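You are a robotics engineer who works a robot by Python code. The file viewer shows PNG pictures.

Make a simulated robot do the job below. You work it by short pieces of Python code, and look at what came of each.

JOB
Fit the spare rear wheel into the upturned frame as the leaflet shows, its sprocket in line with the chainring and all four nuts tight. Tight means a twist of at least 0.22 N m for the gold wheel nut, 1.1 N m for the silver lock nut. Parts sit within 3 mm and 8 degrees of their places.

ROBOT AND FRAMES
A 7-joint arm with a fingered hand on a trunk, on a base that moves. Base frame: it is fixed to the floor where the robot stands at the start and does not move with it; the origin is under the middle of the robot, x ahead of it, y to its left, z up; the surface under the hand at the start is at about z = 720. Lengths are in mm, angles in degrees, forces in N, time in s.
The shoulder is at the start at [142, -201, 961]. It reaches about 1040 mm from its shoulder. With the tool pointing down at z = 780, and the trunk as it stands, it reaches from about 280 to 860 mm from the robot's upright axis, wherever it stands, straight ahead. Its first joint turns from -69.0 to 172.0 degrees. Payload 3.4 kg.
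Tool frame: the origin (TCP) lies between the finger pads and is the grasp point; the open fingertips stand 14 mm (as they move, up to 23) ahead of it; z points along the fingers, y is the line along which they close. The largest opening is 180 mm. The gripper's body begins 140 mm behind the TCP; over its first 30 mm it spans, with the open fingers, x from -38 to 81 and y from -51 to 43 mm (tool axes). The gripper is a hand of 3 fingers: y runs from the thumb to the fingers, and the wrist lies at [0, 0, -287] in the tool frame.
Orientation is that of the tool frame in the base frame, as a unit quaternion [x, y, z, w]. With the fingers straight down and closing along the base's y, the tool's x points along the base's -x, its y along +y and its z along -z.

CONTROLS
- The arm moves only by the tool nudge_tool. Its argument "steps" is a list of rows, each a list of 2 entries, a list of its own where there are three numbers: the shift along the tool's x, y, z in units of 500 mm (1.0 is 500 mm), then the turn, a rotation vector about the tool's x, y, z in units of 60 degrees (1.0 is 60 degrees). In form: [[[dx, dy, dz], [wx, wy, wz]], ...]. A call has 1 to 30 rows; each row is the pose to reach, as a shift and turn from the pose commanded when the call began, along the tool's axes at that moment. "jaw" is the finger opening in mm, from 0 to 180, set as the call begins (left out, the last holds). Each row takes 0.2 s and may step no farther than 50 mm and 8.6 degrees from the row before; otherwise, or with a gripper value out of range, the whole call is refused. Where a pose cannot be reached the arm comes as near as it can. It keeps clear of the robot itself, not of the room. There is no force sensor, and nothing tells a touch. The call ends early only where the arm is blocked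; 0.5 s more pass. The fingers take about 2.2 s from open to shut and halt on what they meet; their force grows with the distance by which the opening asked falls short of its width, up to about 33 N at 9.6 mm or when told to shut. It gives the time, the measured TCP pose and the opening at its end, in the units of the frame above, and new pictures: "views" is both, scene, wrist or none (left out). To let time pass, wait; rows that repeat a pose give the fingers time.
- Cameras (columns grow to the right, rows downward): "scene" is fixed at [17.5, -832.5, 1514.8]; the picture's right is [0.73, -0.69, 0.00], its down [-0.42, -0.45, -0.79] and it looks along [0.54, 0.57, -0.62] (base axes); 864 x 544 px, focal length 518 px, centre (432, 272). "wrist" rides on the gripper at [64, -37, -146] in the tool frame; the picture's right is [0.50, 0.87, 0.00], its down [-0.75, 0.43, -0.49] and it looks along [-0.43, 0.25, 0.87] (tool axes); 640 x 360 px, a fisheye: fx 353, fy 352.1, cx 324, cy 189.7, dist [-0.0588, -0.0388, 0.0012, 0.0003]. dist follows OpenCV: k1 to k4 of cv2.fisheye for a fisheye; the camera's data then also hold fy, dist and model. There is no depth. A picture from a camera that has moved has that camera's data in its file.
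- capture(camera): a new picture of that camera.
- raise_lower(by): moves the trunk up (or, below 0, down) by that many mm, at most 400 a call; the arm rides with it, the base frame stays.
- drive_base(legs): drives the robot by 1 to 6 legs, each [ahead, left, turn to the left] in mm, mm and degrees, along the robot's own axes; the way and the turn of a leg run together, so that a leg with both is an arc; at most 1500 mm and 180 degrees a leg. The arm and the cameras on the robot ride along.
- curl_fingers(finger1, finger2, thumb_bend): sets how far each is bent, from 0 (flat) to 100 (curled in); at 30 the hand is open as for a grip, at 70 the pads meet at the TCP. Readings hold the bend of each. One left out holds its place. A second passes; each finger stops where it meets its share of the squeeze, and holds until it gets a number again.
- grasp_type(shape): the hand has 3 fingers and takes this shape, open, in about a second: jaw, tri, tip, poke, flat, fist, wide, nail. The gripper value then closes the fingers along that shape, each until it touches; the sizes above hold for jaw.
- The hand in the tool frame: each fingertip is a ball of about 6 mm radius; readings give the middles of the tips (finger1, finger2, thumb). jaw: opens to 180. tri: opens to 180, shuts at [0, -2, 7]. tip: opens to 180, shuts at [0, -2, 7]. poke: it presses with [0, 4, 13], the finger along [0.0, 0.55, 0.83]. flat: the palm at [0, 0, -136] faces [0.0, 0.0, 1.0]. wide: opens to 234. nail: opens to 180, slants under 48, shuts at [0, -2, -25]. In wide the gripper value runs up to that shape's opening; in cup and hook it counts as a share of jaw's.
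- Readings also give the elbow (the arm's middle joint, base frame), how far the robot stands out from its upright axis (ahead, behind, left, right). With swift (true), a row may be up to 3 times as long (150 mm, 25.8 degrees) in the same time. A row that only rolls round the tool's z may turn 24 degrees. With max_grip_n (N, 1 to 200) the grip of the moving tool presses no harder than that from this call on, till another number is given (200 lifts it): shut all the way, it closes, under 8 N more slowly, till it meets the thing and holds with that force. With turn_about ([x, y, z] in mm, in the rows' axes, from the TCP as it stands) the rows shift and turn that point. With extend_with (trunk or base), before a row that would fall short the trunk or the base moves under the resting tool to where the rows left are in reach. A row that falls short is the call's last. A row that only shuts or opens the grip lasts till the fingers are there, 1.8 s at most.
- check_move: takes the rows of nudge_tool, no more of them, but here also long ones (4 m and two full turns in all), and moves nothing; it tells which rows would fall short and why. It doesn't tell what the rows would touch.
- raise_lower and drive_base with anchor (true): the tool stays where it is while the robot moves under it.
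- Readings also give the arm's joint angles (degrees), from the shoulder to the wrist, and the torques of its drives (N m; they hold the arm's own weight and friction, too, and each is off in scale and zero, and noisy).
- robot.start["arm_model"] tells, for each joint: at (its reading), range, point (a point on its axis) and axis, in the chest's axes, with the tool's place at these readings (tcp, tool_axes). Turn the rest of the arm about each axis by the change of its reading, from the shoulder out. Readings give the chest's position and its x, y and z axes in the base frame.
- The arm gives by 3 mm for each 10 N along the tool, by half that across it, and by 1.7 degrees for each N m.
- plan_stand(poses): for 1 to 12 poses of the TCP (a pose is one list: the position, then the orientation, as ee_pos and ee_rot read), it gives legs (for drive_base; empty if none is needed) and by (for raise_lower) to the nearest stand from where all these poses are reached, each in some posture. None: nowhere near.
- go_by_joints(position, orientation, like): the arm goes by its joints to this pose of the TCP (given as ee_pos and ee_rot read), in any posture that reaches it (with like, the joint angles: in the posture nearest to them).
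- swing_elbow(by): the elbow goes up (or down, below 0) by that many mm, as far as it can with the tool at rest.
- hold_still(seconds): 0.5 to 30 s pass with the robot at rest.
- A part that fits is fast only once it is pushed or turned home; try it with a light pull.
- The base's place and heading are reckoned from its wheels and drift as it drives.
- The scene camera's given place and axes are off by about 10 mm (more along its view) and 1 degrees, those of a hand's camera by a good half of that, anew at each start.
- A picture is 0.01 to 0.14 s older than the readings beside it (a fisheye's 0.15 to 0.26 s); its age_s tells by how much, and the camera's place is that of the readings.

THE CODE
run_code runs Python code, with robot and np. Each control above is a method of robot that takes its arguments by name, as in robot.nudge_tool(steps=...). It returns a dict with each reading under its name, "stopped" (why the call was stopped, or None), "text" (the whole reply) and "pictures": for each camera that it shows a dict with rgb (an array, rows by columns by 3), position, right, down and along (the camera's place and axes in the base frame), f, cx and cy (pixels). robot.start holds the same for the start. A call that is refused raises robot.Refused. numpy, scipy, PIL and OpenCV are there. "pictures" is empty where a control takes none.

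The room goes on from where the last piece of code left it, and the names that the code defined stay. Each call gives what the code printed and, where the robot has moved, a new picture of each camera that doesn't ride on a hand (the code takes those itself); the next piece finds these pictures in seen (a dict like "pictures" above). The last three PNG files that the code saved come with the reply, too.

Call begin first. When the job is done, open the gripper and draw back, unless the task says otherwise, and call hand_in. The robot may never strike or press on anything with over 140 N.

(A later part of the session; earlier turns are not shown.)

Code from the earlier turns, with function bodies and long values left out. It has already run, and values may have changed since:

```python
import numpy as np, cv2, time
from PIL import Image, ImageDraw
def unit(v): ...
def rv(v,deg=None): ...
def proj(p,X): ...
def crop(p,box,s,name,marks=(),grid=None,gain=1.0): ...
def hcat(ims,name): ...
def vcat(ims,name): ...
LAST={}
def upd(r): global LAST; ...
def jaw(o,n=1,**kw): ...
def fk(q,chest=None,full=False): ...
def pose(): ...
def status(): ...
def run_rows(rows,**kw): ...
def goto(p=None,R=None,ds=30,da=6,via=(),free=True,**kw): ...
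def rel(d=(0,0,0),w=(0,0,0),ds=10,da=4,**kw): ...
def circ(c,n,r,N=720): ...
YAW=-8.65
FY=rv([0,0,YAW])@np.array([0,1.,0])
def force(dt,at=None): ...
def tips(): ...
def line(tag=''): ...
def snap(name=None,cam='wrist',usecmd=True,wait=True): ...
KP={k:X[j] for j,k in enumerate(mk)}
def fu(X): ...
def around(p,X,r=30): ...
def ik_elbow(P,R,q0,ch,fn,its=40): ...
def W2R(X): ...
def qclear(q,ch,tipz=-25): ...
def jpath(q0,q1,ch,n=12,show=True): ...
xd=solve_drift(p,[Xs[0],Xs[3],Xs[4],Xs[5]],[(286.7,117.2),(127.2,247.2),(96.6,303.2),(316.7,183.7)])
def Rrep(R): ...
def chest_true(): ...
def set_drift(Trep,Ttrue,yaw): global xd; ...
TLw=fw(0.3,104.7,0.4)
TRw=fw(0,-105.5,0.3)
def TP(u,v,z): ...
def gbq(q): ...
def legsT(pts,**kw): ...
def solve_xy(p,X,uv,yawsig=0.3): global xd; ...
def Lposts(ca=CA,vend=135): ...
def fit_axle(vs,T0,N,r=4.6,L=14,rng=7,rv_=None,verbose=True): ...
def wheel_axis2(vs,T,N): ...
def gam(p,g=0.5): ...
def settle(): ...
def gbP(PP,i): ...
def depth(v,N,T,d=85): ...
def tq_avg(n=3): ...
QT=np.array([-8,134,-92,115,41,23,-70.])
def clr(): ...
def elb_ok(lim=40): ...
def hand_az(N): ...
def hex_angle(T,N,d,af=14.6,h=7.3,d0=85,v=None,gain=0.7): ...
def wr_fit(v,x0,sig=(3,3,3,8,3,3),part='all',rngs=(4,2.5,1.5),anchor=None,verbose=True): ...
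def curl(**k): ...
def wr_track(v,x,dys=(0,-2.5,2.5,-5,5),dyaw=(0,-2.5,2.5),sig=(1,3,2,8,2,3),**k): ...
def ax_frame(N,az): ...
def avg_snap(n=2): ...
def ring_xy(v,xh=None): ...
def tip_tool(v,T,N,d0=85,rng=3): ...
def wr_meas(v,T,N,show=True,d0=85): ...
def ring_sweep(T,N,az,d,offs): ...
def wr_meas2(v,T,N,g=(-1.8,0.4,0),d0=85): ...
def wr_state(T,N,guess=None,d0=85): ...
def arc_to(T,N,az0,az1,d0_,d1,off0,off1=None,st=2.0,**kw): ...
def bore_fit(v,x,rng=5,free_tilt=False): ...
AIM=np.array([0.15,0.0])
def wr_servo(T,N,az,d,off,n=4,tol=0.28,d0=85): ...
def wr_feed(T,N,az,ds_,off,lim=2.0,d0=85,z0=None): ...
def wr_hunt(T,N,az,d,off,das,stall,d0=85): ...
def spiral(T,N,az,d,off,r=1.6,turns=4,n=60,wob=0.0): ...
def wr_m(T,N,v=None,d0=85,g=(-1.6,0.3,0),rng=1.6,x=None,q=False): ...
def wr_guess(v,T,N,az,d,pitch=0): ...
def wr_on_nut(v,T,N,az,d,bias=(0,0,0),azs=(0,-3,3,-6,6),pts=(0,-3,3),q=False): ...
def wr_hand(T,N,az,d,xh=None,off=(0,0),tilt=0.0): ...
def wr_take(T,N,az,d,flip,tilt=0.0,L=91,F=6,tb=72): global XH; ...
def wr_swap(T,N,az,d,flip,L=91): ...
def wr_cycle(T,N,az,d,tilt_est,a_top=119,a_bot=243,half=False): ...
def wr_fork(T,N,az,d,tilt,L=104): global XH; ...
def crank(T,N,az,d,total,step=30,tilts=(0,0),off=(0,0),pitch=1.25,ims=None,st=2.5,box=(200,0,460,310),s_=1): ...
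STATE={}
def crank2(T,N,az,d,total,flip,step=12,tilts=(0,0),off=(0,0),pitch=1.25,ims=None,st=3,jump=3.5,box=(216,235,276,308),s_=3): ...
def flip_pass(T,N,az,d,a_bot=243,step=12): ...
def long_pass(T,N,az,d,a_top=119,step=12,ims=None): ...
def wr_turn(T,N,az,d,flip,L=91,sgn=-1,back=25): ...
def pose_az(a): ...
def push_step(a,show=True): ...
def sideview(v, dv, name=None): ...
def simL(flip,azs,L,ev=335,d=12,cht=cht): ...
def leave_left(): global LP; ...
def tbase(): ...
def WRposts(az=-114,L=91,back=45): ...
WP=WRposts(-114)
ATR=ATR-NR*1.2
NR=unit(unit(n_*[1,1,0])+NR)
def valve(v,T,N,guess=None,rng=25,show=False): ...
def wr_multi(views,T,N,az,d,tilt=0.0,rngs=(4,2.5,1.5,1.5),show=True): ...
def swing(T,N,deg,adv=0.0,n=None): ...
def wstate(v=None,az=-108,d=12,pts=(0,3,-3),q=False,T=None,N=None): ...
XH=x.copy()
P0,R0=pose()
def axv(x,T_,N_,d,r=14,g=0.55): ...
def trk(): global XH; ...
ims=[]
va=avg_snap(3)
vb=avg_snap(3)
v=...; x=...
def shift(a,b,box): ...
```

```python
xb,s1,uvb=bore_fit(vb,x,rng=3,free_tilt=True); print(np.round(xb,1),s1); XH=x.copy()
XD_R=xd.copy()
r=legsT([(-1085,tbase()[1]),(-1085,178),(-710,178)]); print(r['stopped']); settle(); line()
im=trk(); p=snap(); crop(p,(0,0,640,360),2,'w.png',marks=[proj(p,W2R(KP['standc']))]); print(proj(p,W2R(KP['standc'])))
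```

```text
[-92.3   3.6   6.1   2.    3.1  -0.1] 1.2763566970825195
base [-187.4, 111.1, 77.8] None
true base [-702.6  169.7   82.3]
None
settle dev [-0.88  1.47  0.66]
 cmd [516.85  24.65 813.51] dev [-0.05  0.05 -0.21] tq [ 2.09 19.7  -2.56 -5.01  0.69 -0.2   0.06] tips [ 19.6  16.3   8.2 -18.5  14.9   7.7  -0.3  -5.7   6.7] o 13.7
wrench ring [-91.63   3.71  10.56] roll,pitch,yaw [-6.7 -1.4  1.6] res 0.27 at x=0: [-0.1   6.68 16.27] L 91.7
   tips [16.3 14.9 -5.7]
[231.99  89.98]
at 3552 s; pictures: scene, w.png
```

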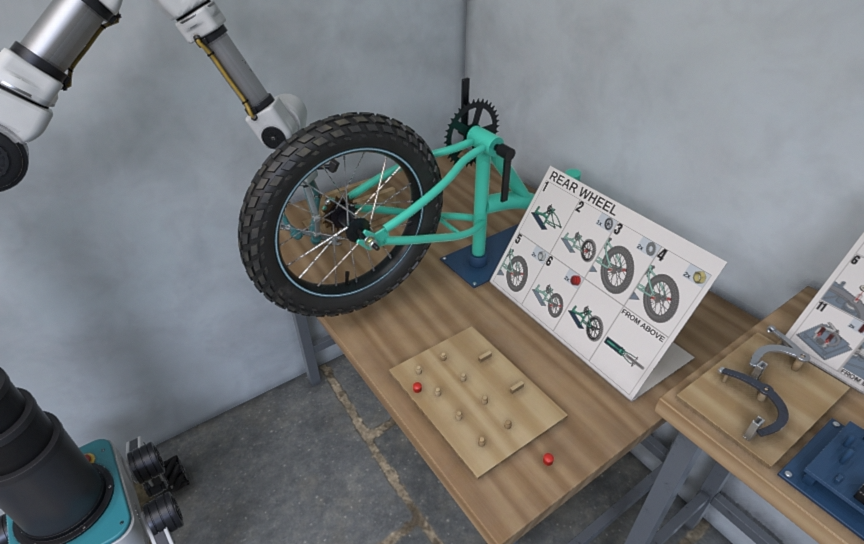

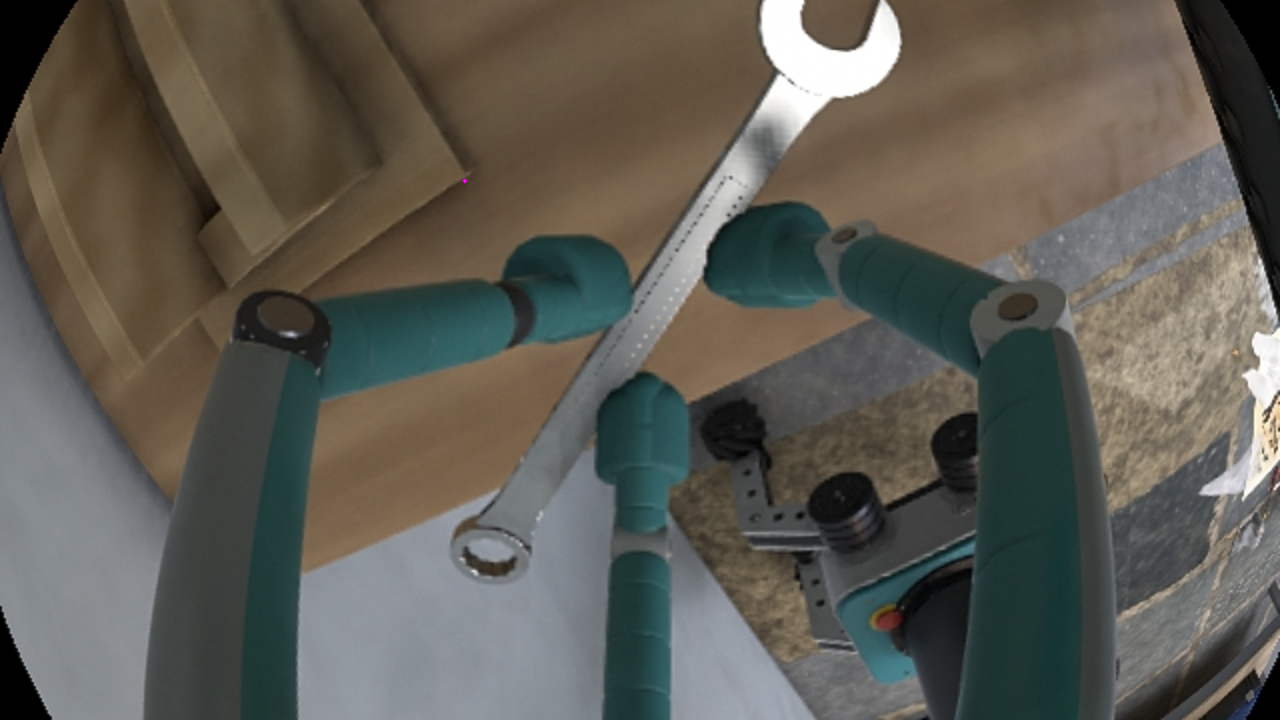

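```python
solve_xy(p,[KP['standc']],[(234.8,87)],yawsig=0.2); XH=np.array([-92.3,3.8,8,3,2.5,0.3])
cht=chest_true(); LP=Lposts(ca=-60,vend=145)
def WLposts(az=-106,L=92,back=42):
    cht=chest_true(); W=ax_frame(FY,az); Pe=TLw+W[:,0]*L+FY*back; q0=np.array([-45,110,-38,76,-76,97,az-28.]); q0,e=ik_elbow(Pe,W,q0,cht,lambda x:fu(x)[1]-330); return (q0,W2R(Pe),Rrep(W))
LP.append(WLposts())
q=np.array(LAST['joint angles'])
for i in range(5):
    w=jpath(q,LP[i][0],cht,n=8,show=False); print(i,np.round(LP[i][0]),{k:(round(v[0]),v[1]) for k,v in w.items() if v[0]<90})
    for t in np.linspace(0,1,5 if i<4 else 8)[1:]:
        P_,R_=fk(q+(LP[i][0]-q)*t,cht)[:2]; print('    tcp',np.round(fu(P_)),'ring',np.round(fu(P_+R_@[-105,0,10])),'end',np.round(fu(P_+R_@[100,0,10])))
    q=LP[i][0]
```

```text
drift [ 5.36 92.81  0.    0.   -0.    4.54] res [0.]
0 [ -7. 133. -94. 114.  41.  24. -71.] {'palm': (77, 'wheel'), 'cam': (80, 'wheel'), 'fing': (46, 'stand')}
    tcp [  -4.  242. -157.] ring [ -57.  333. -167.] end [  48.  157. -166.]
    tcp [  -6.  239. -161.] ring [ -59.  329. -171.] end [  45.  153. -170.]
    tcp [  -8.  235. -165.] ring [ -61.  326. -176.] end [  43.  149. -175.]
    tcp [ -10.  232. -170.] ring [ -62.  323. -180.] end [  40.  145. -180.]
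1 [ -8. 138. -84. 103. -24.  38.  -5.] {'palm': (77, 'wheel'), 'cam': (80, 'wheel'), 'fing': (34, 'wheel')}
    tcp [ -25.  249. -160.] ring [ -79.  339. -171.] end [  26.  163. -168.]
    tcp [ -36.  248. -147.] ring [ -91.  336. -164.] end [  16.  162. -149.]
    tcp [ -36.  231. -129.] ring [ -91.  316. -159.] end [  16.  146. -120.]
    tcp [ -20.  205. -105.] ring [ -72.  284. -151.] end [ 30. 122. -78.]
2 [-13. 131. -66.  92. -56.  71.  23.] {'fing': (34, 'wheel'), 'wrist': (77, 'wall')}
    tcp [-32. 197. -99.] ring [ -88.  270. -151.] end [ 20. 117. -67.]
    tcp [-35. 185. -87.] ring [ -93.  250. -147.] end [ 18. 111. -45.]
    tcp [-29. 174. -69.] ring [ -85.  229. -138.] end [ 24. 107. -15.]
    tcp [-15. 165. -45.] ring [ -67.  209. -125.] end [ 35. 107.  21.]
3 [-28. 115. -45.  77. -78. 107.  29.] {'palm': (63, 'wall'), 'fing': (48, 'wheel'), 'fore': (64, 'wall'), 'wrist': (59, 'wall')}
    tcp [-12. 157. -36.] ring [ -67.  187. -121.] end [ 41. 110.  36.]
    tcp [ -7. 151. -26.] ring [ -63.  167. -114.] end [ 46. 117.  52.]
    tcp [ -3. 147. -14.] ring [ -58.  150. -103.] end [ 50. 125.  69.]
    tcp [ -0. 145.  -0.] ring [-53. 135. -91.] end [ 50. 135.  86.]
4 [ -50.  108.  -24.   73.  -78.  106. -130.] {'palm': (54, 'stand'), 'cam': (25, 'stand'), 'fing': (58, 'table'), 'fore': (57, 'wall'), 'wrist': (45, 'stand')}
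    tcp [ -2. 148. -13.] ring [-87. 138. -75.] end [ 78. 139.  46.]
    tcp [ -5. 151. -27.] ring [-108.  140.  -49.] end [ 92. 142.  -5.]
    tcp [ -9. 152. -40.] ring [-112.  141.  -19.] end [ 89. 143. -59.]
    tcp [-12. 152. -52.] ring [-98. 141.   8.] end [  70.  143. -110.]
    tcp [-16. 151. -65.] ring [-71. 141.  25.] end [  36.  142. -150.]
    tcp [-21. 149. -77.] ring [-35. 139.  27.] end [  -7.  139. -176.]
    tcp [-25. 147. -88.] ring [  4. 137.  13.] end [ -53.  137. -184.]
at 3552 s; pictures: none, as the robot has not moved
```

```python
LPW=Lposts(ca=-125,vend=147)
q=np.array(LAST['joint angles'])
for i in range(4):
    w=jpath(q,LPW[i][0],cht,n=8,show=False); print(i,np.round(LPW[i][0]),{k:(round(v[0]),v[1]) for k,v in w.items() if v[0]<90})
    for t in np.linspace(0,1,5)[1:]:
        P_,R_=fk(q+(LPW[i][0]-q)*t,cht)[:2]; print('    tcp',np.round(fu(P_)),'ring',np.round(fu(P_+R_@[-105,0,10])),'end',np.round(fu(P_+R_@[100,0,10])))
    q=LPW[i][0]
```

```text
0 [  -7.  133.  -94.  114.   41.   24. -136.] {'palm': (77, 'wheel'), 'fing': (40, 'stand')}
    tcp [  -4.  242. -157.] ring [ -80.  314. -168.] end [  70.  174. -165.]
    tcp [  -6.  239. -161.] ring [ -99.  287. -172.] end [  84.  194. -170.]
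    tcp [  -8.  235. -165.] ring [-111.  255. -176.] end [  91.  216. -175.]
    tcp [ -10.  232. -170.] ring [-114.  223. -180.] end [  90.  241. -180.]
1 [ -8. 138. -84. 103. -24.  38. -70.] {'palm': (77, 'wheel'), 'fing': (67, 'stand')}
    tcp [ -25.  249. -160.] ring [-129.  238. -163.] end [  74.  259. -175.]
    tcp [ -36.  248. -147.] ring [-140.  236. -146.] end [  63.  257. -166.]
    tcp [ -36.  231. -129.] ring [-140.  219. -129.] end [  63.  238. -148.]
    tcp [ -20.  205. -105.] ring [-125.  193. -110.] end [  80.  209. -117.]
2 [-13. 131. -66.  92. -56.  71. -42.] {'fing': (68, 'wheel'), 'wrist': (77, 'wall')}
    tcp [-32. 197. -99.] ring [-137.  184.  -97.] end [  66.  200. -118.]
    tcp [-35. 185. -87.] ring [-140.  172.  -81.] end [  63.  186. -108.]
    tcp [-29. 174. -69.] ring [-134.  161.  -63.] end [ 70. 172. -88.]
    tcp [-15. 165. -45.] ring [-120.  152.  -43.] end [ 85. 162. -57.]
3 [-28. 115. -45.  77. -79. 107. -36.] {'palm': (61, 'wall'), 'cam': (86, 'stand'), 'fing': (67, 'wheel'), 'fore': (62, 'wall'), 'wrist': (58, 'wall')}
    tcp [-12. 157. -36.] ring [-116.  143.  -30.] end [ 88. 153. -51.]
    tcp [ -7. 152. -26.] ring [-111.  138.  -16.] end [ 92. 146. -41.]
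    tcp [ -3. 149. -14.] ring [-107.  136.   -3.] end [ 97. 141. -26.]
    tcp [ -0. 147.  -0.] ring [-105.  137.    9.] end [100. 137.  -9.]
at 3552 s; pictures: none, as the robot has not moved
```

```python
goto(TP(-15,235,840),pose()[1],ds=10); goto(TP(-15,230,842),LPW[0][2],ds=10,da=6); status(); clr()
for i in (1,2,3): gbP(LPW,i)
clr(); NL=unit(rv(xd[3:]).T@FY); T0=W2R(TLw)
v=avg_snap(); vs=[v]; x,uv=wr_track(v,XH,dys=(0,-2,2),dyaw=(0,))
crop(gam(v,0.7),(100,0,540,340),2.5,'w.png',marks=list(uv[::3])+[proj(v,T0)])
```

```text
DEV [-6.7   2.39  6.  ] [ 0.   -0.05  0.07]
DEV [-6.56  1.46  4.8 ] [-0.34  0.02  0.28]
t 3557.1 pos [489.2  11.6 846.8] z [-0.   -0.01 -1.  ] y [-0.14 -0.99  0.01] dev [-6.56  1.46  4.8 ] [-0.34  0.02  0.28] open 13.7 q [7.7, 139.2, -100.3, 113.3, 9.2, 25.9, -110.2] elbow [284.1, 38.9, 1440.9]
{'palm': (85, 'wheel'), 'cam': (146, 'wheel'), 'fing': (88, 'wheel'), 'upper': (268, 'wall'), 'elbow': (238, 'wall'), 'fore': (140, 'wheel'), 'wrist': (98, 'wheel')} elbow [-228.  210.  471.]
t 3558.6 pos [486.  -11.6 865.3] z [-0.1  -0.39 -0.91] y [-0.12 -0.91  0.4 ] dev [0.81 1.46 0.3 ] [ 0.17  0.31 -0.2 ] open 13.7 q [-6.6, 138.4, -84.7, 104.0, -25.3, 38.6, -69.4] elbow [304.8, 114.5, 1431.1]
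t 3560.3 pos [480.6 -52.5 925.1] z [-0.19 -0.8  -0.57] y [-0.04 -0.58  0.82] dev [-0.33  0.64  0.1 ] [-0.04  0.18 -0.18] open 13.7 q [-11.7, 131.9, -67.3, 93.0, -56.8, 71.2, -42.1] elbow [334.6, 130.8, 1395.2]
t 3561.9 pos [491.8 -73.4 969.6] z [-0.23 -0.97  0.  ] y [ 0.08 -0.02  1.  ] dev [0.37 0.69 0.  ] [-0.1  -0.01 -0.21] open 13.7 q [-28.1, 116.6, -46.7, 78.5, -77.1, 105.6, -35.4] elbow [384.7, 141.0, 1283.0]
{'palm': (64, 'wall'), 'cam': (90, 'stand'), 'fing': (73, 'wheel'), 'upper': (159, 'wall'), 'elbow': (116, 'wall'), 'fore': (64, 'wall'), 'wrist': (61, 'wall')} elbow [-153.  332.  313.]
wrench ring [-90.09   4.01   6.26] roll,pitch,yaw [ 4.8  8.5 -1.7] res 0.36 at x=0: [ 0.51  1.03 -3.79] L 91.1
at 3562 s; pictures: scene, w.png
```

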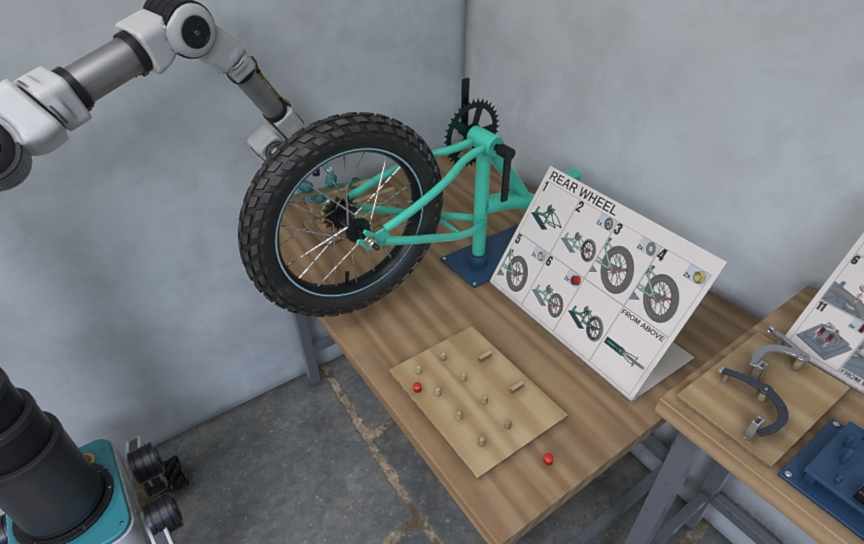

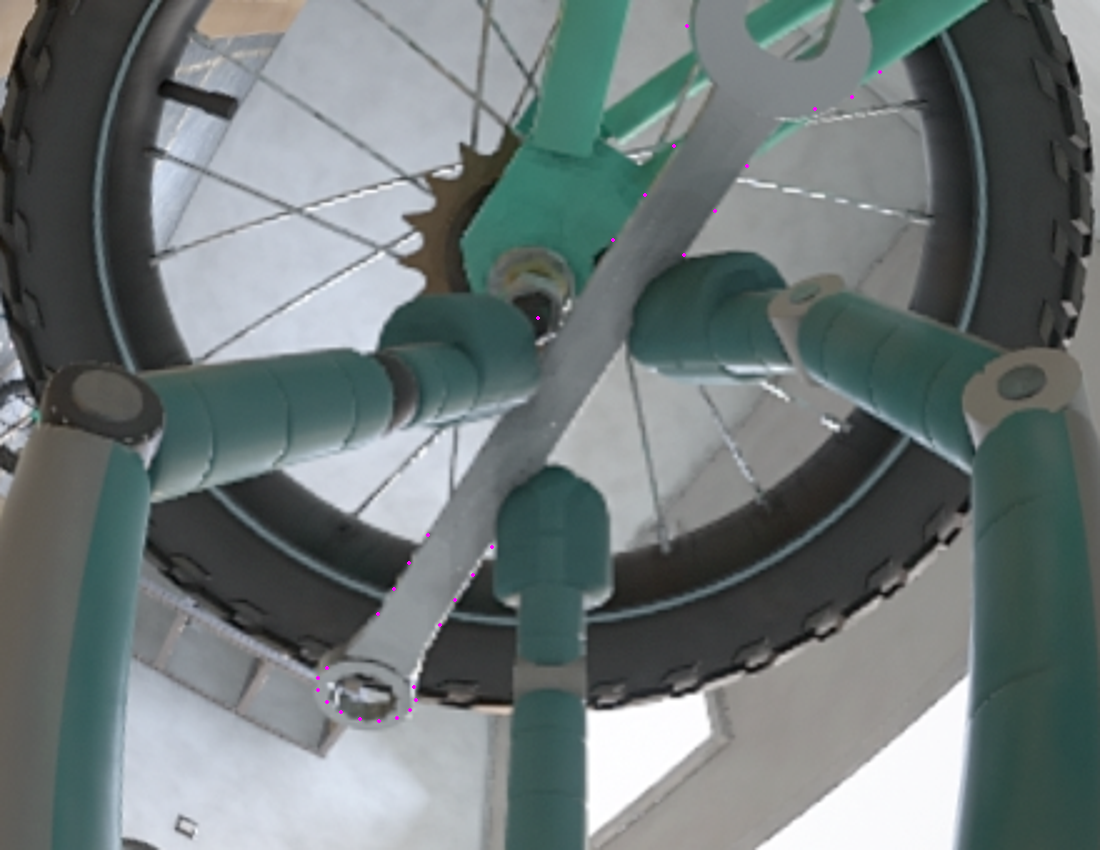

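```python
vs=[]; ims=[]
for az in (-5,-55,-106):
    W=ax_frame(NL,az); P=T0+NL*36-W@np.array([22,-20,0]); goto(P,W,ds=10,da=8,free=False); vs.append(avg_snap(3)); print(az,elb_ok(),LAST['joint angles'])
ATL=fit_axle(vs,T0,NL,L=9,rng=5,rv_=4); n_,yw=wheel_axis2(vs,ATL,NL); print(YAW-yw,xd)
print([round(depth(v,n_,ATL)-85-((ATL-v['P'])@v['R'][:,2]),1) for v in vs], [np.round(valve(v,ATL,NL,-100),1) for v in vs])
ims=[crop(gam(v,0.6),around(v,ATL-NL*12,28),6,None,marks=[proj(v,ATL)]+list(proj(v,circ(ATL,n_,4.6,12)))) for v in vs]
vcat([hcat(ims,None),hcat([axv(v,ATL,NL,13) for v in vs],None)],'w.png')
```

```text
-5 69 [-31.6, 123.8, -51.0, 85.1, -70.0, 98.9, -35.1]
-55 70 [-30.2, 122.6, -51.9, 80.8, -72.1, 100.3, -88.6]
-106 70 [-32.0, 119.6, -49.6, 75.7, -73.9, 100.9, -141.7]
axle tip [ 481.58 -112.15  969.2 ] moved [-0.96  3.09 -0.8 ] score 6.88
axis yaw -13.9 pitch -0.15 dist 88.0 res 0.8
5.249043707504384 [ 5.36 92.81  0.    0.   -0.    4.54]
[np.float64(3.2), np.float64(2.1), np.float64(2.9)] [array([-102.3,   56.5]), array([ nan, -99.]), array([ nan, -99.])]
at 3569 s; pictures: scene, w.png
```

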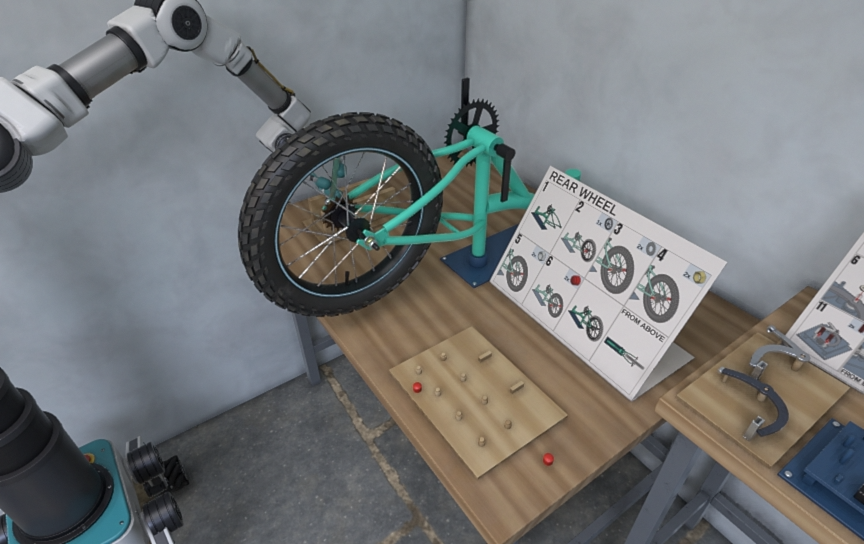

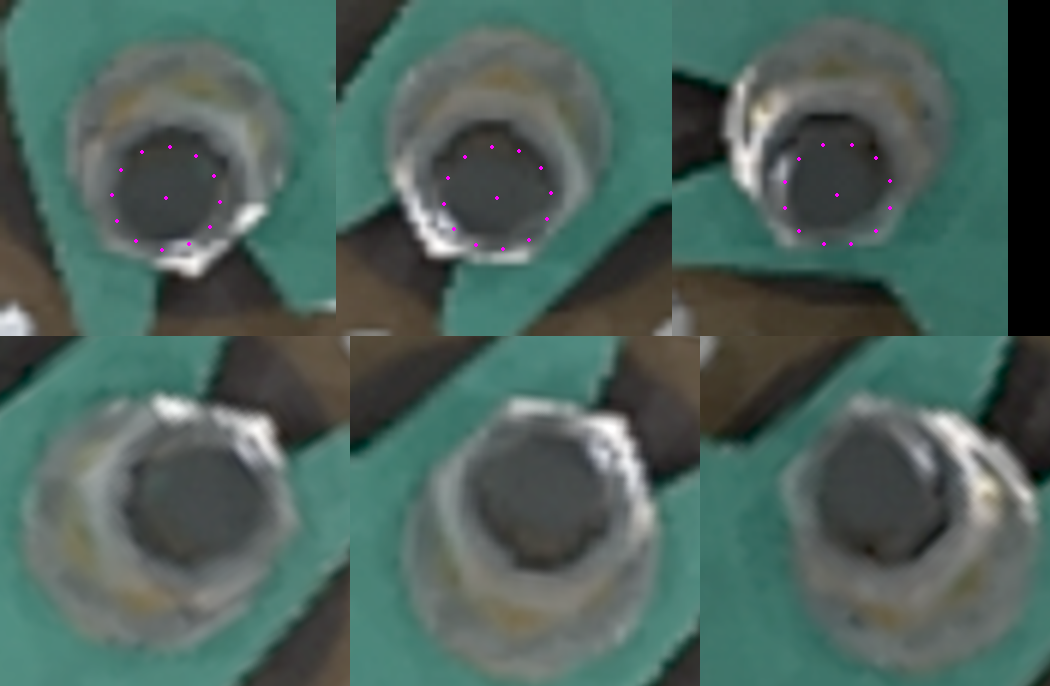

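```python
NL=unit(unit(n_*[1,1,0])+NL); ATL=fit_axle(vs,ATL-NL*2.7,NL,L=9,rng=2,rv_=0.01); set_drift(ATL,TLw,4.9)
AZ=-109; XH=np.array([-92.3,3.8,7,3,2.0,0.3])
goto(*wr_hand(ATL,NL,AZ,-26,XH,off=(-1.8,0.4)),ds=12,free=False); clr(); status()
v=avg_snap(4); x,uv=wr_track(v,XH,dys=(0,-2,2),dyaw=(0,)); x2,uv2=wr_fit(v,XH,sig=(1,3,3,6,3,2),anchor=(np.array([92.3,0,3.5]),np.array([0,4.7,7.4]),(3,0.5,0.7)))
xb,s1,uvb=bore_fit(v,x2,rng=3,free_tilt=True); print(np.round(xb,1),s1)
hcat([crop(gam(v,0.7),(180,0,460,310),2.5,None,marks=list(uv2[::3])),crop(gam(v,0.7),(215,200,295,310),7,None,marks=list(uvb))],'w.png')
```

```text
axle tip [ 481.14 -114.84  969.6 ] moved [ 0.2  -0.04  0.4 ] score 6.47
xd [ 6.39 92.32  0.4   0.    0.    4.9 ]
{'palm': (75, 'stand'), 'cam': (93, 'table'), 'fing': (62, 'table'), 'upper': (157, 'wall'), 'elbow': (113, 'wall'), 'fore': (78, 'stand'), 'wrist': (54, 'stand')} elbow [-137.  333.  255.]
t 3571.7 pos [455.5 -78.5 884.5] z [-0.17 -0.98  0.02] y [ 0.93 -0.17 -0.33] dev [-0.12 -0.2  -0.7 ] [-0.08 -0.04  0.1 ] open 13.7 q [-43.7, 109.9, -31.9, 81.0, -79.0, 102.7, -128.8] elbow [401.0, 139.7, 1224.5]
wrench ring [-92.48   3.81   6.45] roll,pitch,yaw [-0.8  1.2  0.2] res 0.3 at x=0: [0.08 4.22 7.95] L 92.5
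wrench ring [-92.47   3.85   6.43] roll,pitch,yaw [-0.4  1.4  0.2] res 0.26 at x=0: [0.08 4.17 7.74] L 92.5
[-92.5   4.2   6.5   2.1   1.4  -0.5] 1.519225835800171
at 3572 s; pictures: scene, w.png
```

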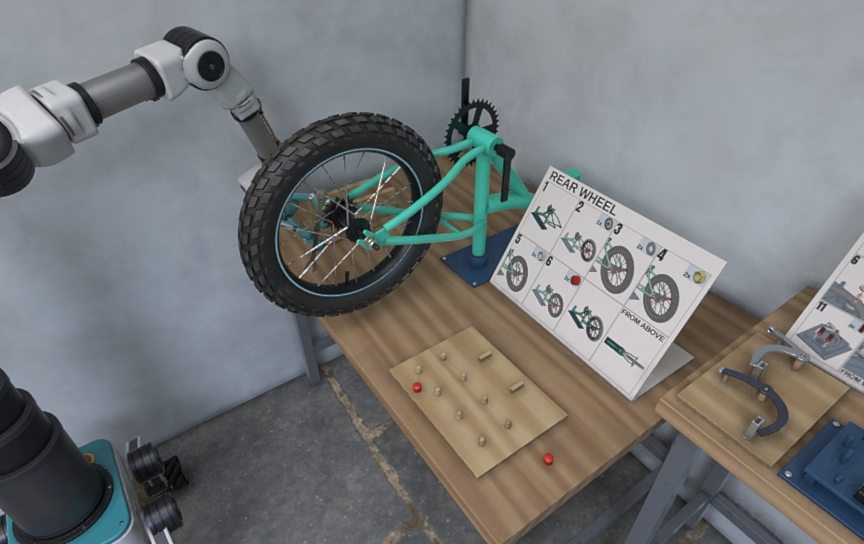

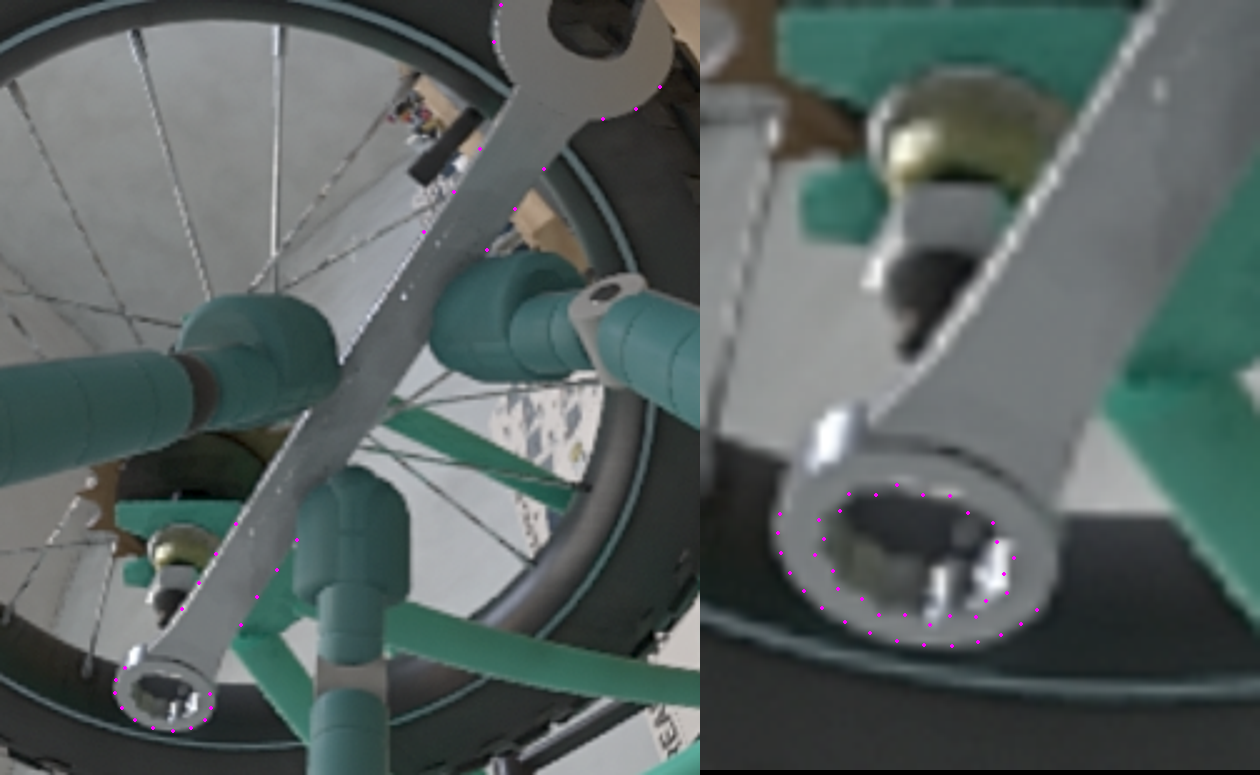

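```python
XH=np.array([-92.5,4.0,6.45,1.2,1.3,0.0]); OFF=np.array([-1.8,0.4])
run_rows([wr_hand(ATL,NL,AZ,d,off=OFF) for d in (-20,-15,-11,-9)]); v=avg_snap(3); im0=crop(gam(v,0.6),(226,240,278,308),5,None,marks=[proj(v,ATL)])
e,x,im1,v=wr_m(ATL,NL,v)
run_rows([wr_hand(ATL,NL,AZ,d,off=OFF) for d in (-7,-5,-3,-2)]); e,x,im2,v=wr_m(ATL,NL); line()
hcat([im0,im1,im2],'w.png')
```

```text
ring y,z [4.23 6.64] tip in ring [ 0.52 -1.6   8.8 ] by pose [ 1.7 -1.4] sc 1.3 5.5
ring y,z [4.33 6.84] tip in ring [ 1.6  -1.6   1.78] by pose [ 1.7 -1.5] sc 1.32 6.1
 cmd [ 450.47 -101.01  884.93] dev [ 1.23 -0.89 -0.73] tq [ 6.36 15.28  0.1  -3.58 -0.05  0.91  0.09] tips [ 19.6  16.3   8.2 -18.5  14.9   7.7  -0.3  -5.7   6.7] o 13.7
at 3576 s; pictures: scene, w.png
```

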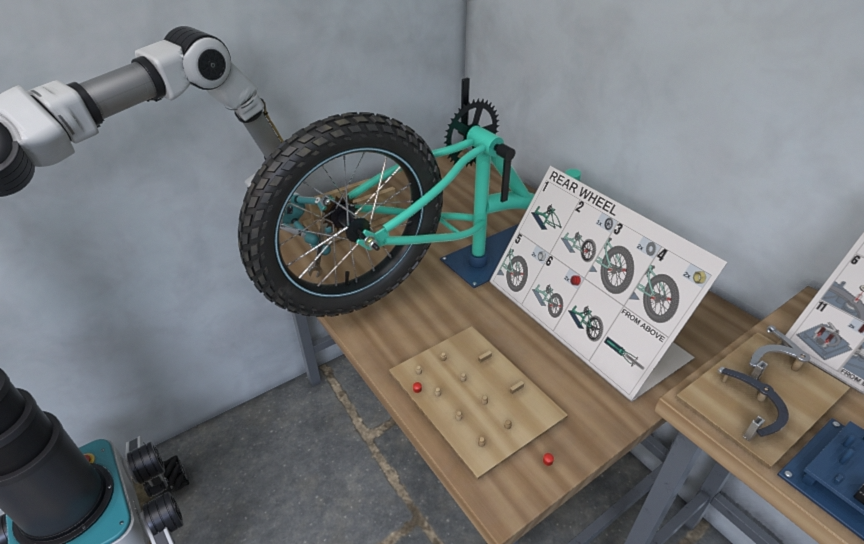

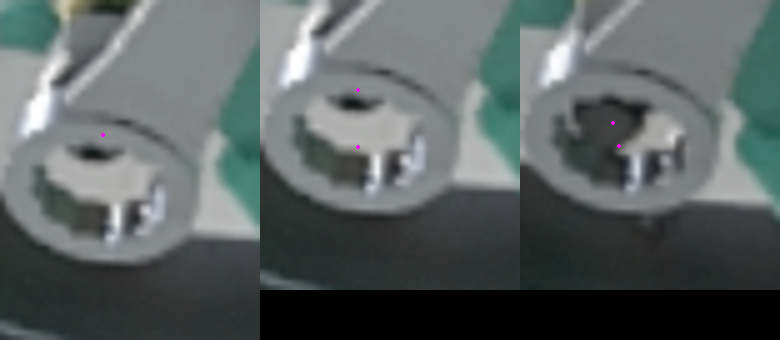

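```python
OFF=OFF+[0.6,-1.2]
run_rows([wr_hand(ATL,NL,AZ,d,off=OFF) for d in (-2,-1,0,0.7)]); e,x,im1,v=wr_m(ATL,NL,rng=2.4)
OFF=OFF+(e[:2]-AIM)*0.8; OFF=wr_servo(ATL,NL,AZ,1.0,OFF); print(OFF); e,x,im2,v=wr_m(ATL,NL)
hcat([im1,im2,crop(gam(v,0.6),(226,250,278,308),8,None)],'w.png')
```

```text
ring y,z [4.27 6.76] tip in ring [ 0.27 -0.62  0.06] by pose [0.9 0.2] sc 1.37 6.5
ring y,z [4.3  6.76] tip in ring [ 0.59  0.06 -0.46] by pose [1.7 0.5] sc 1.32 5.7
ring y,z [4.24 6.85] tip in ring [-0.2  -0.58 -1.08] by pose [1.1 1.3] sc 1.41 6.1
ring y,z [4.24 6.83] tip in ring [-0.16  0.7   0.09] by pose [1.  1.5] sc 1.38 6.1
ring y,z [4.21 6.92] tip in ring [-0.23 -0.53 -0.7 ] by pose [1.3 0.4] sc 1.41 6.0
[-1.58 -1.58]
ring y,z [4.21 6.92] tip in ring [-0.21 -0.54 -0.74] by pose [1.3 0.4] sc 1.41 5.9
at 3583 s; pictures: scene, w.png
```

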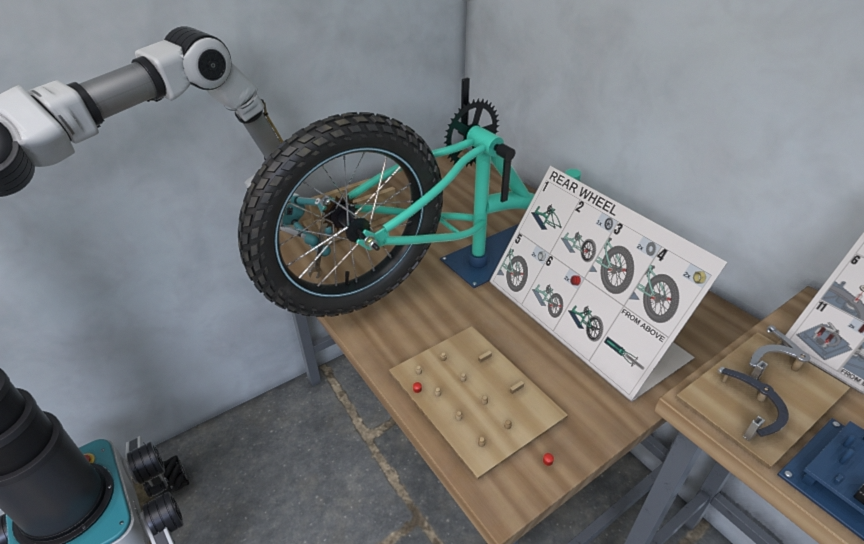

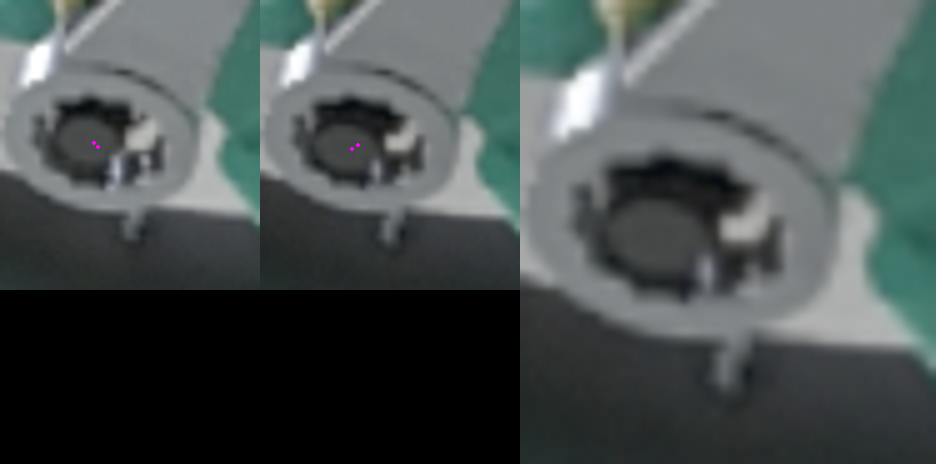

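```python
OFF=np.array([-1.7,-1.9]); XH[1:3]=[4.2,6.8]; OFF+=[0,0.2]
d,e,x=wr_feed(ATL,NL,AZ,(1.3,2.3,3.3,4.3,5.3,6.3),OFF,lim=2.5)
```

```text
1.3 ring y,z [4.26 6.87] tip in ring [ 0.46  0.92 -0.54] by pose [1.1 1.4] sc 1.36 5.8
2.3 ring y,z [4.26 6.85] tip in ring [ 0.46  0.14 -1.69] by pose [1.4 1.1] sc 1.38 5.3
3.3 ring y,z [4.33 6.56] tip in ring [-1.18 -0.09 -2.13] by pose [1.4 1.5] sc 1.46 5.1
4.3 ring y,z [4.29 6.09] tip in ring [-1.4   0.3  -2.36] by pose [1.6 1.3] sc 1.51 5.2
5.3 ring y,z [4.34 4.26] tip in ring [-1.4   0.28 -2.14] by pose [1.1 1.2] sc 1.36 5.2
at 3588 s; pictures: scene, w.png
```

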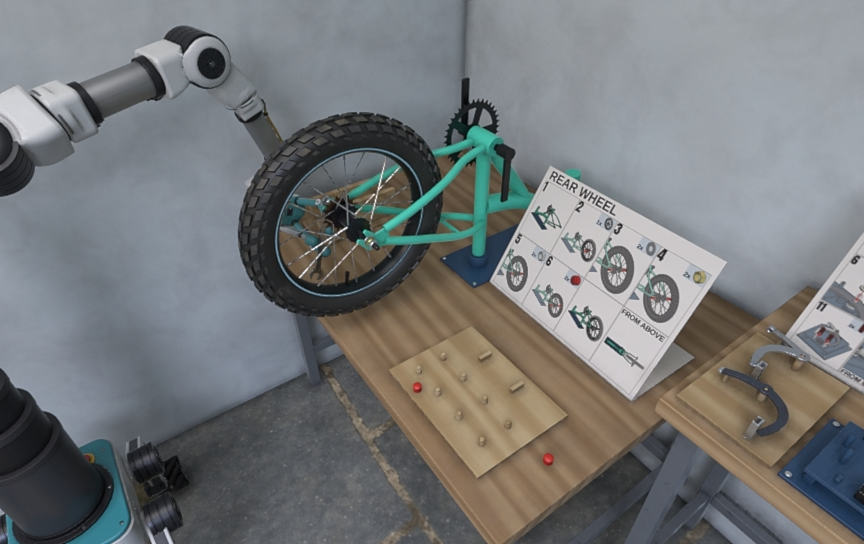

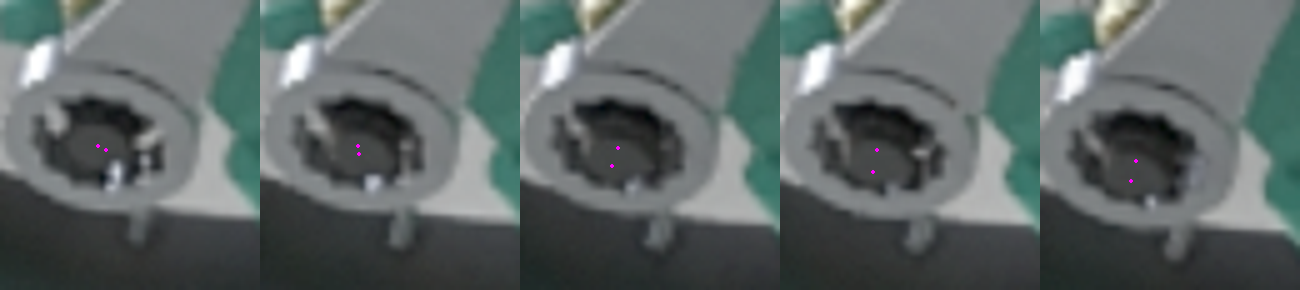

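```python
spiral(ATL,NL,AZ,5.5,OFF,r=1.6,turns=4,n=60,wob=2.0); e,x,im,v=wr_m(ATL,NL); line()
hcat([im,crop(gam(v,0.6),(226,250,278,308),8,None)],'w.png')
```

```text
ring y,z [5.98 6.36] tip in ring [ 0.63 -0.54 -4.86] by pose [1.6 0.5] sc 1.41 5.7
 cmd [ 447.5  -107.65  885.21] dev [-1.8  -0.45  0.59] tq [ 6.5  14.78 -0.21 -3.83 -0.01  0.86  0.06] tips [ 19.6  16.3   8.2 -19.   15.6   8.3  -0.3  -5.7   6.7] o 13.9
at 3601 s; pictures: scene, w.png
```

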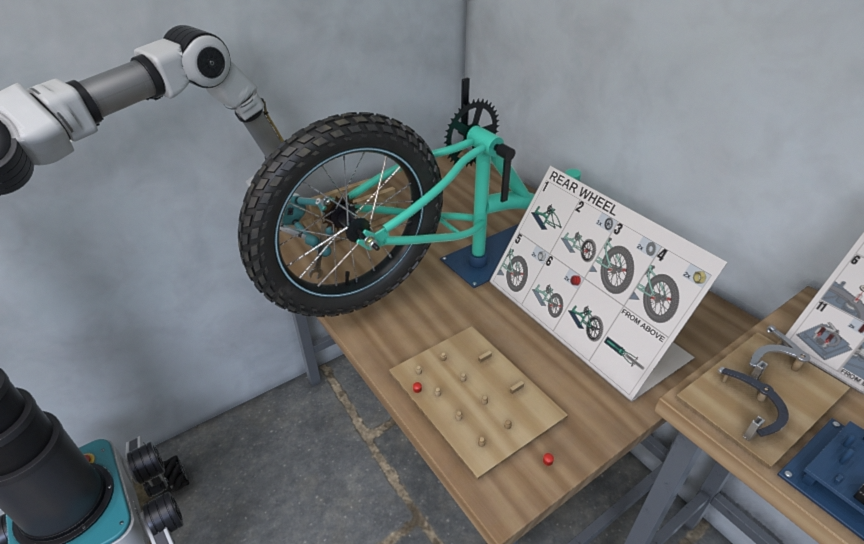

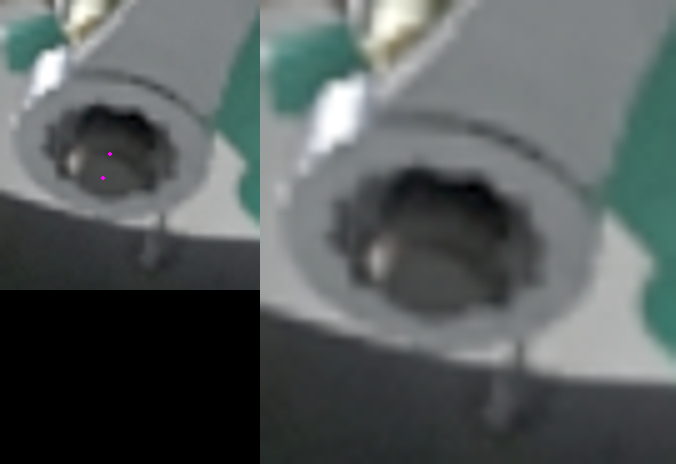

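```python
OFF=np.array([-1.6,-0.4]); ims=[]
for d in (7.5,9.3,10.3):
    goto(*wr_hand(ATL,NL,AZ,d,off=OFF),ds=1,free=False); spiral(ATL,NL,AZ,d,OFF,r=0.9,turns=2,n=20,wob=1.5); print(d,end=' '); e,x,im,v=wr_m(ATL,NL); ims.append(crop(gam(v,0.6),(226,250,278,312),6,None))
hcat(ims,'w.png'); line()
```

```text
7.5 ring y,z [3.93 6.86] tip in ring [ 0.2  -0.05 -6.33] by pose [2.2 0.7] sc 1.32 6.3
9.3 ring y,z [4.7  3.26] tip in ring [ 1.01 -0.02 -5.41] by pose [1.6 0. ] sc 1.08 7.4
10.3 ring y,z [3.78 2.47] tip in ring [ 0.84  0.73 -5.56] by pose [1.4 1.4] sc 1.01 7.2
 cmd [ 444.57 -111.88  885.96] dev [-0.57 -0.12  0.04] tq [ 5.85 14.64 -0.45 -4.02 -0.08  0.95  0.09] tips [ 19.6  16.3   8.2 -19.9  16.3   8.1  -0.3  -5.7   6.7] o 14.0
at 3618 s; pictures: scene, w.png
```

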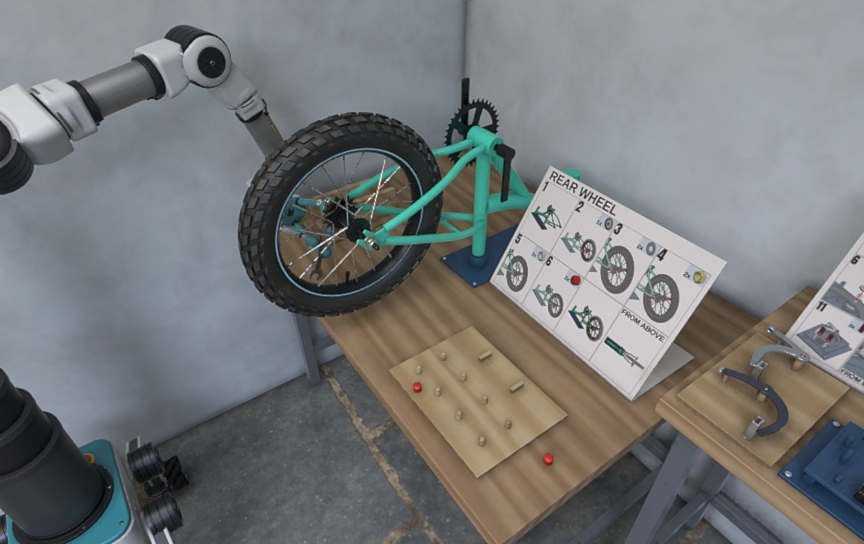

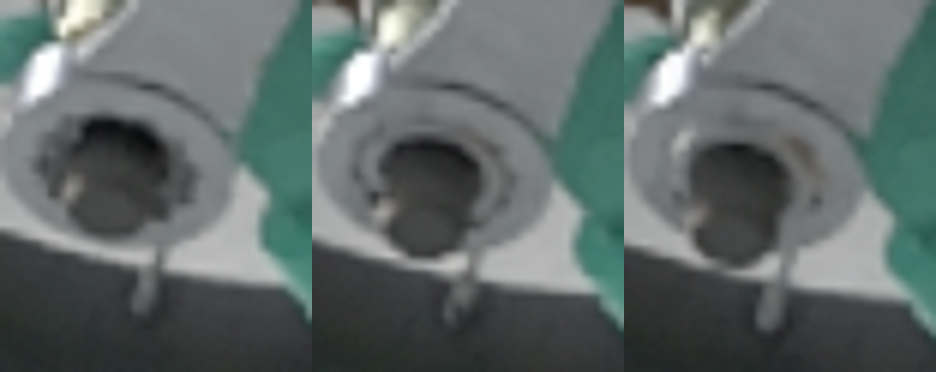

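```python
jaw(62,1,max_grip_n=8); rel(NL*25,ds=6); jaw(46); AZ=-104; DW=9.3
P0,R0=wr_hand(ATL,NL,AZ,DW-25,np.array([-72,-4.5,4.3,0,0,0.])); W=ax_frame(NL,AZ); views=[]
for dy,dx in ((-40,8),(25,0),(0,0)):
    goto(P0+W[:,1]*dy+W[:,0]*dx,R0,ds=12,free=False); views.append(avg_snap()); elb_ok()
xm=wr_multi(views,ATL,NL,AZ,DW,0); xm=wr_multi(views,ATL,NL,AZ-4,DW,-2,show=False)
print([round(depth(v,NL,ATL)-85-(ATL-v['P'])@v['R'][:,2],1) for v in views],[np.round(valve(v,ATL,NL,-100),1) for v in views])
s=snap(cam='scene'); print(valve(s,TRw,-FY,-80)); clr()
```

```text
multi: off [-2.1 -0.7] d 10.7 az -102.4 tilt 0.2 roll -5.1 res 0.20 depth at 91: 10.9
multi: off [-1.9 -0.3] d 10.6 az -107.0 tilt 0.7 roll -3.1 res 0.09 depth at 91: 11.6
[np.float64(-0.4), np.float64(0.3), np.float64(-0.5)] [array([-100.9,   73.5]), array([-86.4,  13.6]), array([-100.7,   45.1])]
(-79.66777429712907, 52.87659816741943)
{'palm': (63, 'stand'), 'cam': (102, 'table'), 'fing': (47, 'wheel'), 'upper': (157, 'wall'), 'elbow': (114, 'wall'), 'fore': (61, 'stand'), 'wrist': (56, 'stand')} elbow [-136.  333.  264.]
at 3632 s; pictures: scene, w.png
```

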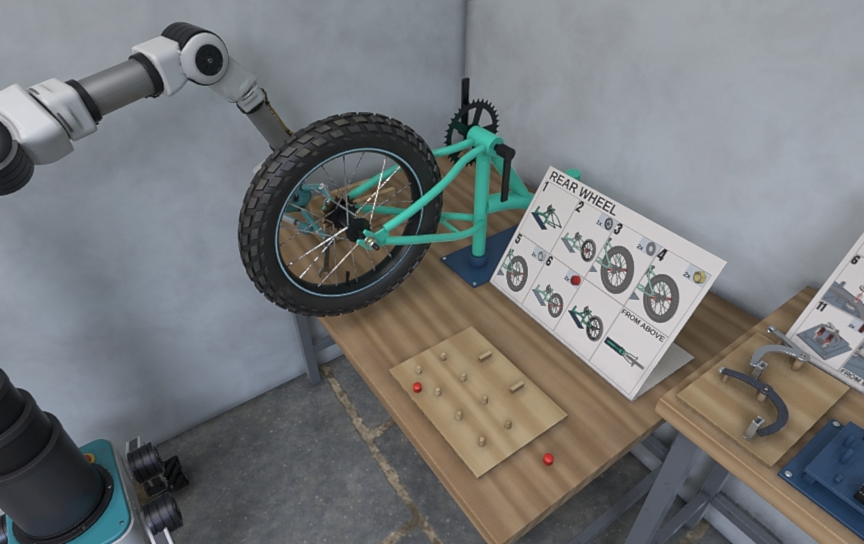

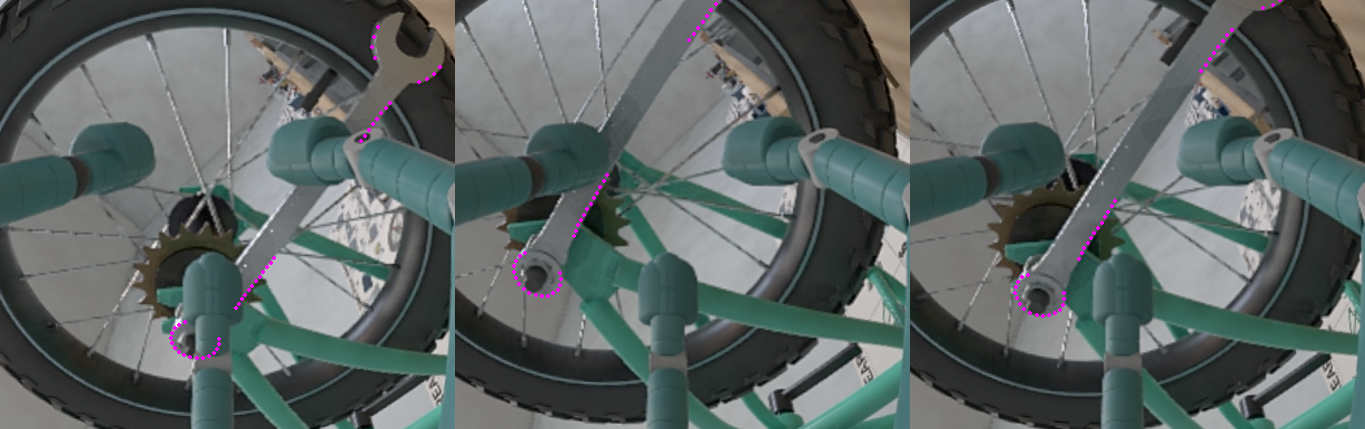

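```python
def svalve():
    s=snap(cam='scene'); return valve(s,TRw,-FY,SV[0],rng=30)
SV=[-80.]; TLOGL={True:[],False:[]}
def crankL(az,d,total,flip,step=12,tilts=(0,0),off=(-1,0),pitch=0.9,ims=None,st=3,jump=4.5,vlog=2,lim=20):
    T,N=ATL,NL; a0=az; d0_=d; done=0; hist=[]; log=[]; seated=False; k=0
    while done<total-.1:
        s=min(step,total-done); n=max(2,int(np.ceil(s/st)))
        r=run_rows([wr_hand(T,N,a0+t,d0_+pitch*t/360,off=off,tilt=np.interp(t,np.linspace(0,total,len(tilts)),tilts)) for t in done+s*np.arange(1,n+1)/n])
        done+=s; az=a0+done; d=d0_+pitch*done/360; t=tq_avg(2); tp=tips(); W=ax_frame(N,az); STATE.update(az=az,d=d); STATE['tot']=STATE.get('tot',0)+s
        c=qclear(np.array(LAST['joint angles']),chest_true()); kk=min(('upper','elbow','fore','wrist','palm','cam'),key=lambda k:c[k][0])
        hist.append(t); TLOGL[flip].append((az,t,np.array(LAST['joint angles']))); dF=[float(-force(t-h)@W[:,1]) for h in hist[-2:-1]]; k+=1
        sv=''
        if vlog and k%vlog==0:
            a_,s_=svalve(); sv=' V%.0f'%a_
            if s_>25: SV[0]=a_
        log.append('%.0f:%s f%.1f t%.1f %s%d%s'%(az,np.round(dF,1),tp[:2,1].mean(),tp[2,1],kk[:2],c[kk][0],sv))
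        if ims is not None and k%4==0: ims.append(crop(gam(avg_snap(),0.7),(215,100,385,290),1.5,None))
        if c[kk][0]<lim or r.get('bad') or r.get('stopped'): print(' | '.join(log)); raise Exception('near %s %s %s'%(kk,c[kk],r.get('stopped')))
        if tp[:2,1].mean()-tp[2,1]<15: print(' | '.join(log)); raise Exception('grip lost')
        if (len(dF)>=1 and dF[0]>jump and k>2) or (flip and tp[:2,1].mean()>15.2) or (not flip and tp[2,1]<-15): seated=True; break
    print(' | '.join(log)); return az,d,seated
AZ=-102.8; DW=10.5; B0=tq_avg(2)
wr_take(ATL,NL,AZ,DW,False,tilt=0.2,L=70,F=8); ims=[crop(gam(avg_snap(),0.7),(215,100,385,290),1.5,None)]
AZ,DW,seated=crankL(AZ,DW,60,False,step=10,tilts=(0.2,-1.5),ims=ims,vlog=1); ims.append(crop(gam(avg_snap(),0.7),(215,100,385,290),1.5,None)); hcat(ims,'w.png'); status()
```

```text
cmd [ 466.26 -117.88  900.93] dev [ 0.14 -0.42 -0.63] tq [ 6.29 16.65 -0.7  -5.31 -0.73  0.51  0.02] tips [ 19.7  12.1   8.4 -19.6  11.1   7.   -0.4 -11.2   8.6] o 14.9
-93:[] f11.3 t-11.7 wr54 V-80 | -83:[0.1] f10.4 t-11.7 wr49 V-80 | -73:[0.4] f10.4 t-11.7 wr48 V-80 | -63:[0.4] f10.4 t-11.7 wr47 V-81 | -53:[0.2] f10.4 t-11.7 ca44 V-81 | -43:[0.8] f10.4 t-11.7 wr48 V-81
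t 3651.7 pos [ 529.5 -131.3  922.6] z [-0.22 -0.98 -0.02] y [ 0.66 -0.16  0.73] dev [ 0.1  -0.18 -0.43] [-0.11  0.14 -0.2 ] open 14.1 q [-42.1, 112.1, -44.8, 68.1, -74.2, 95.3, -78.8] elbow [399.0, 143.4, 1236.3]
at 3652 s; pictures: scene, w.png
```

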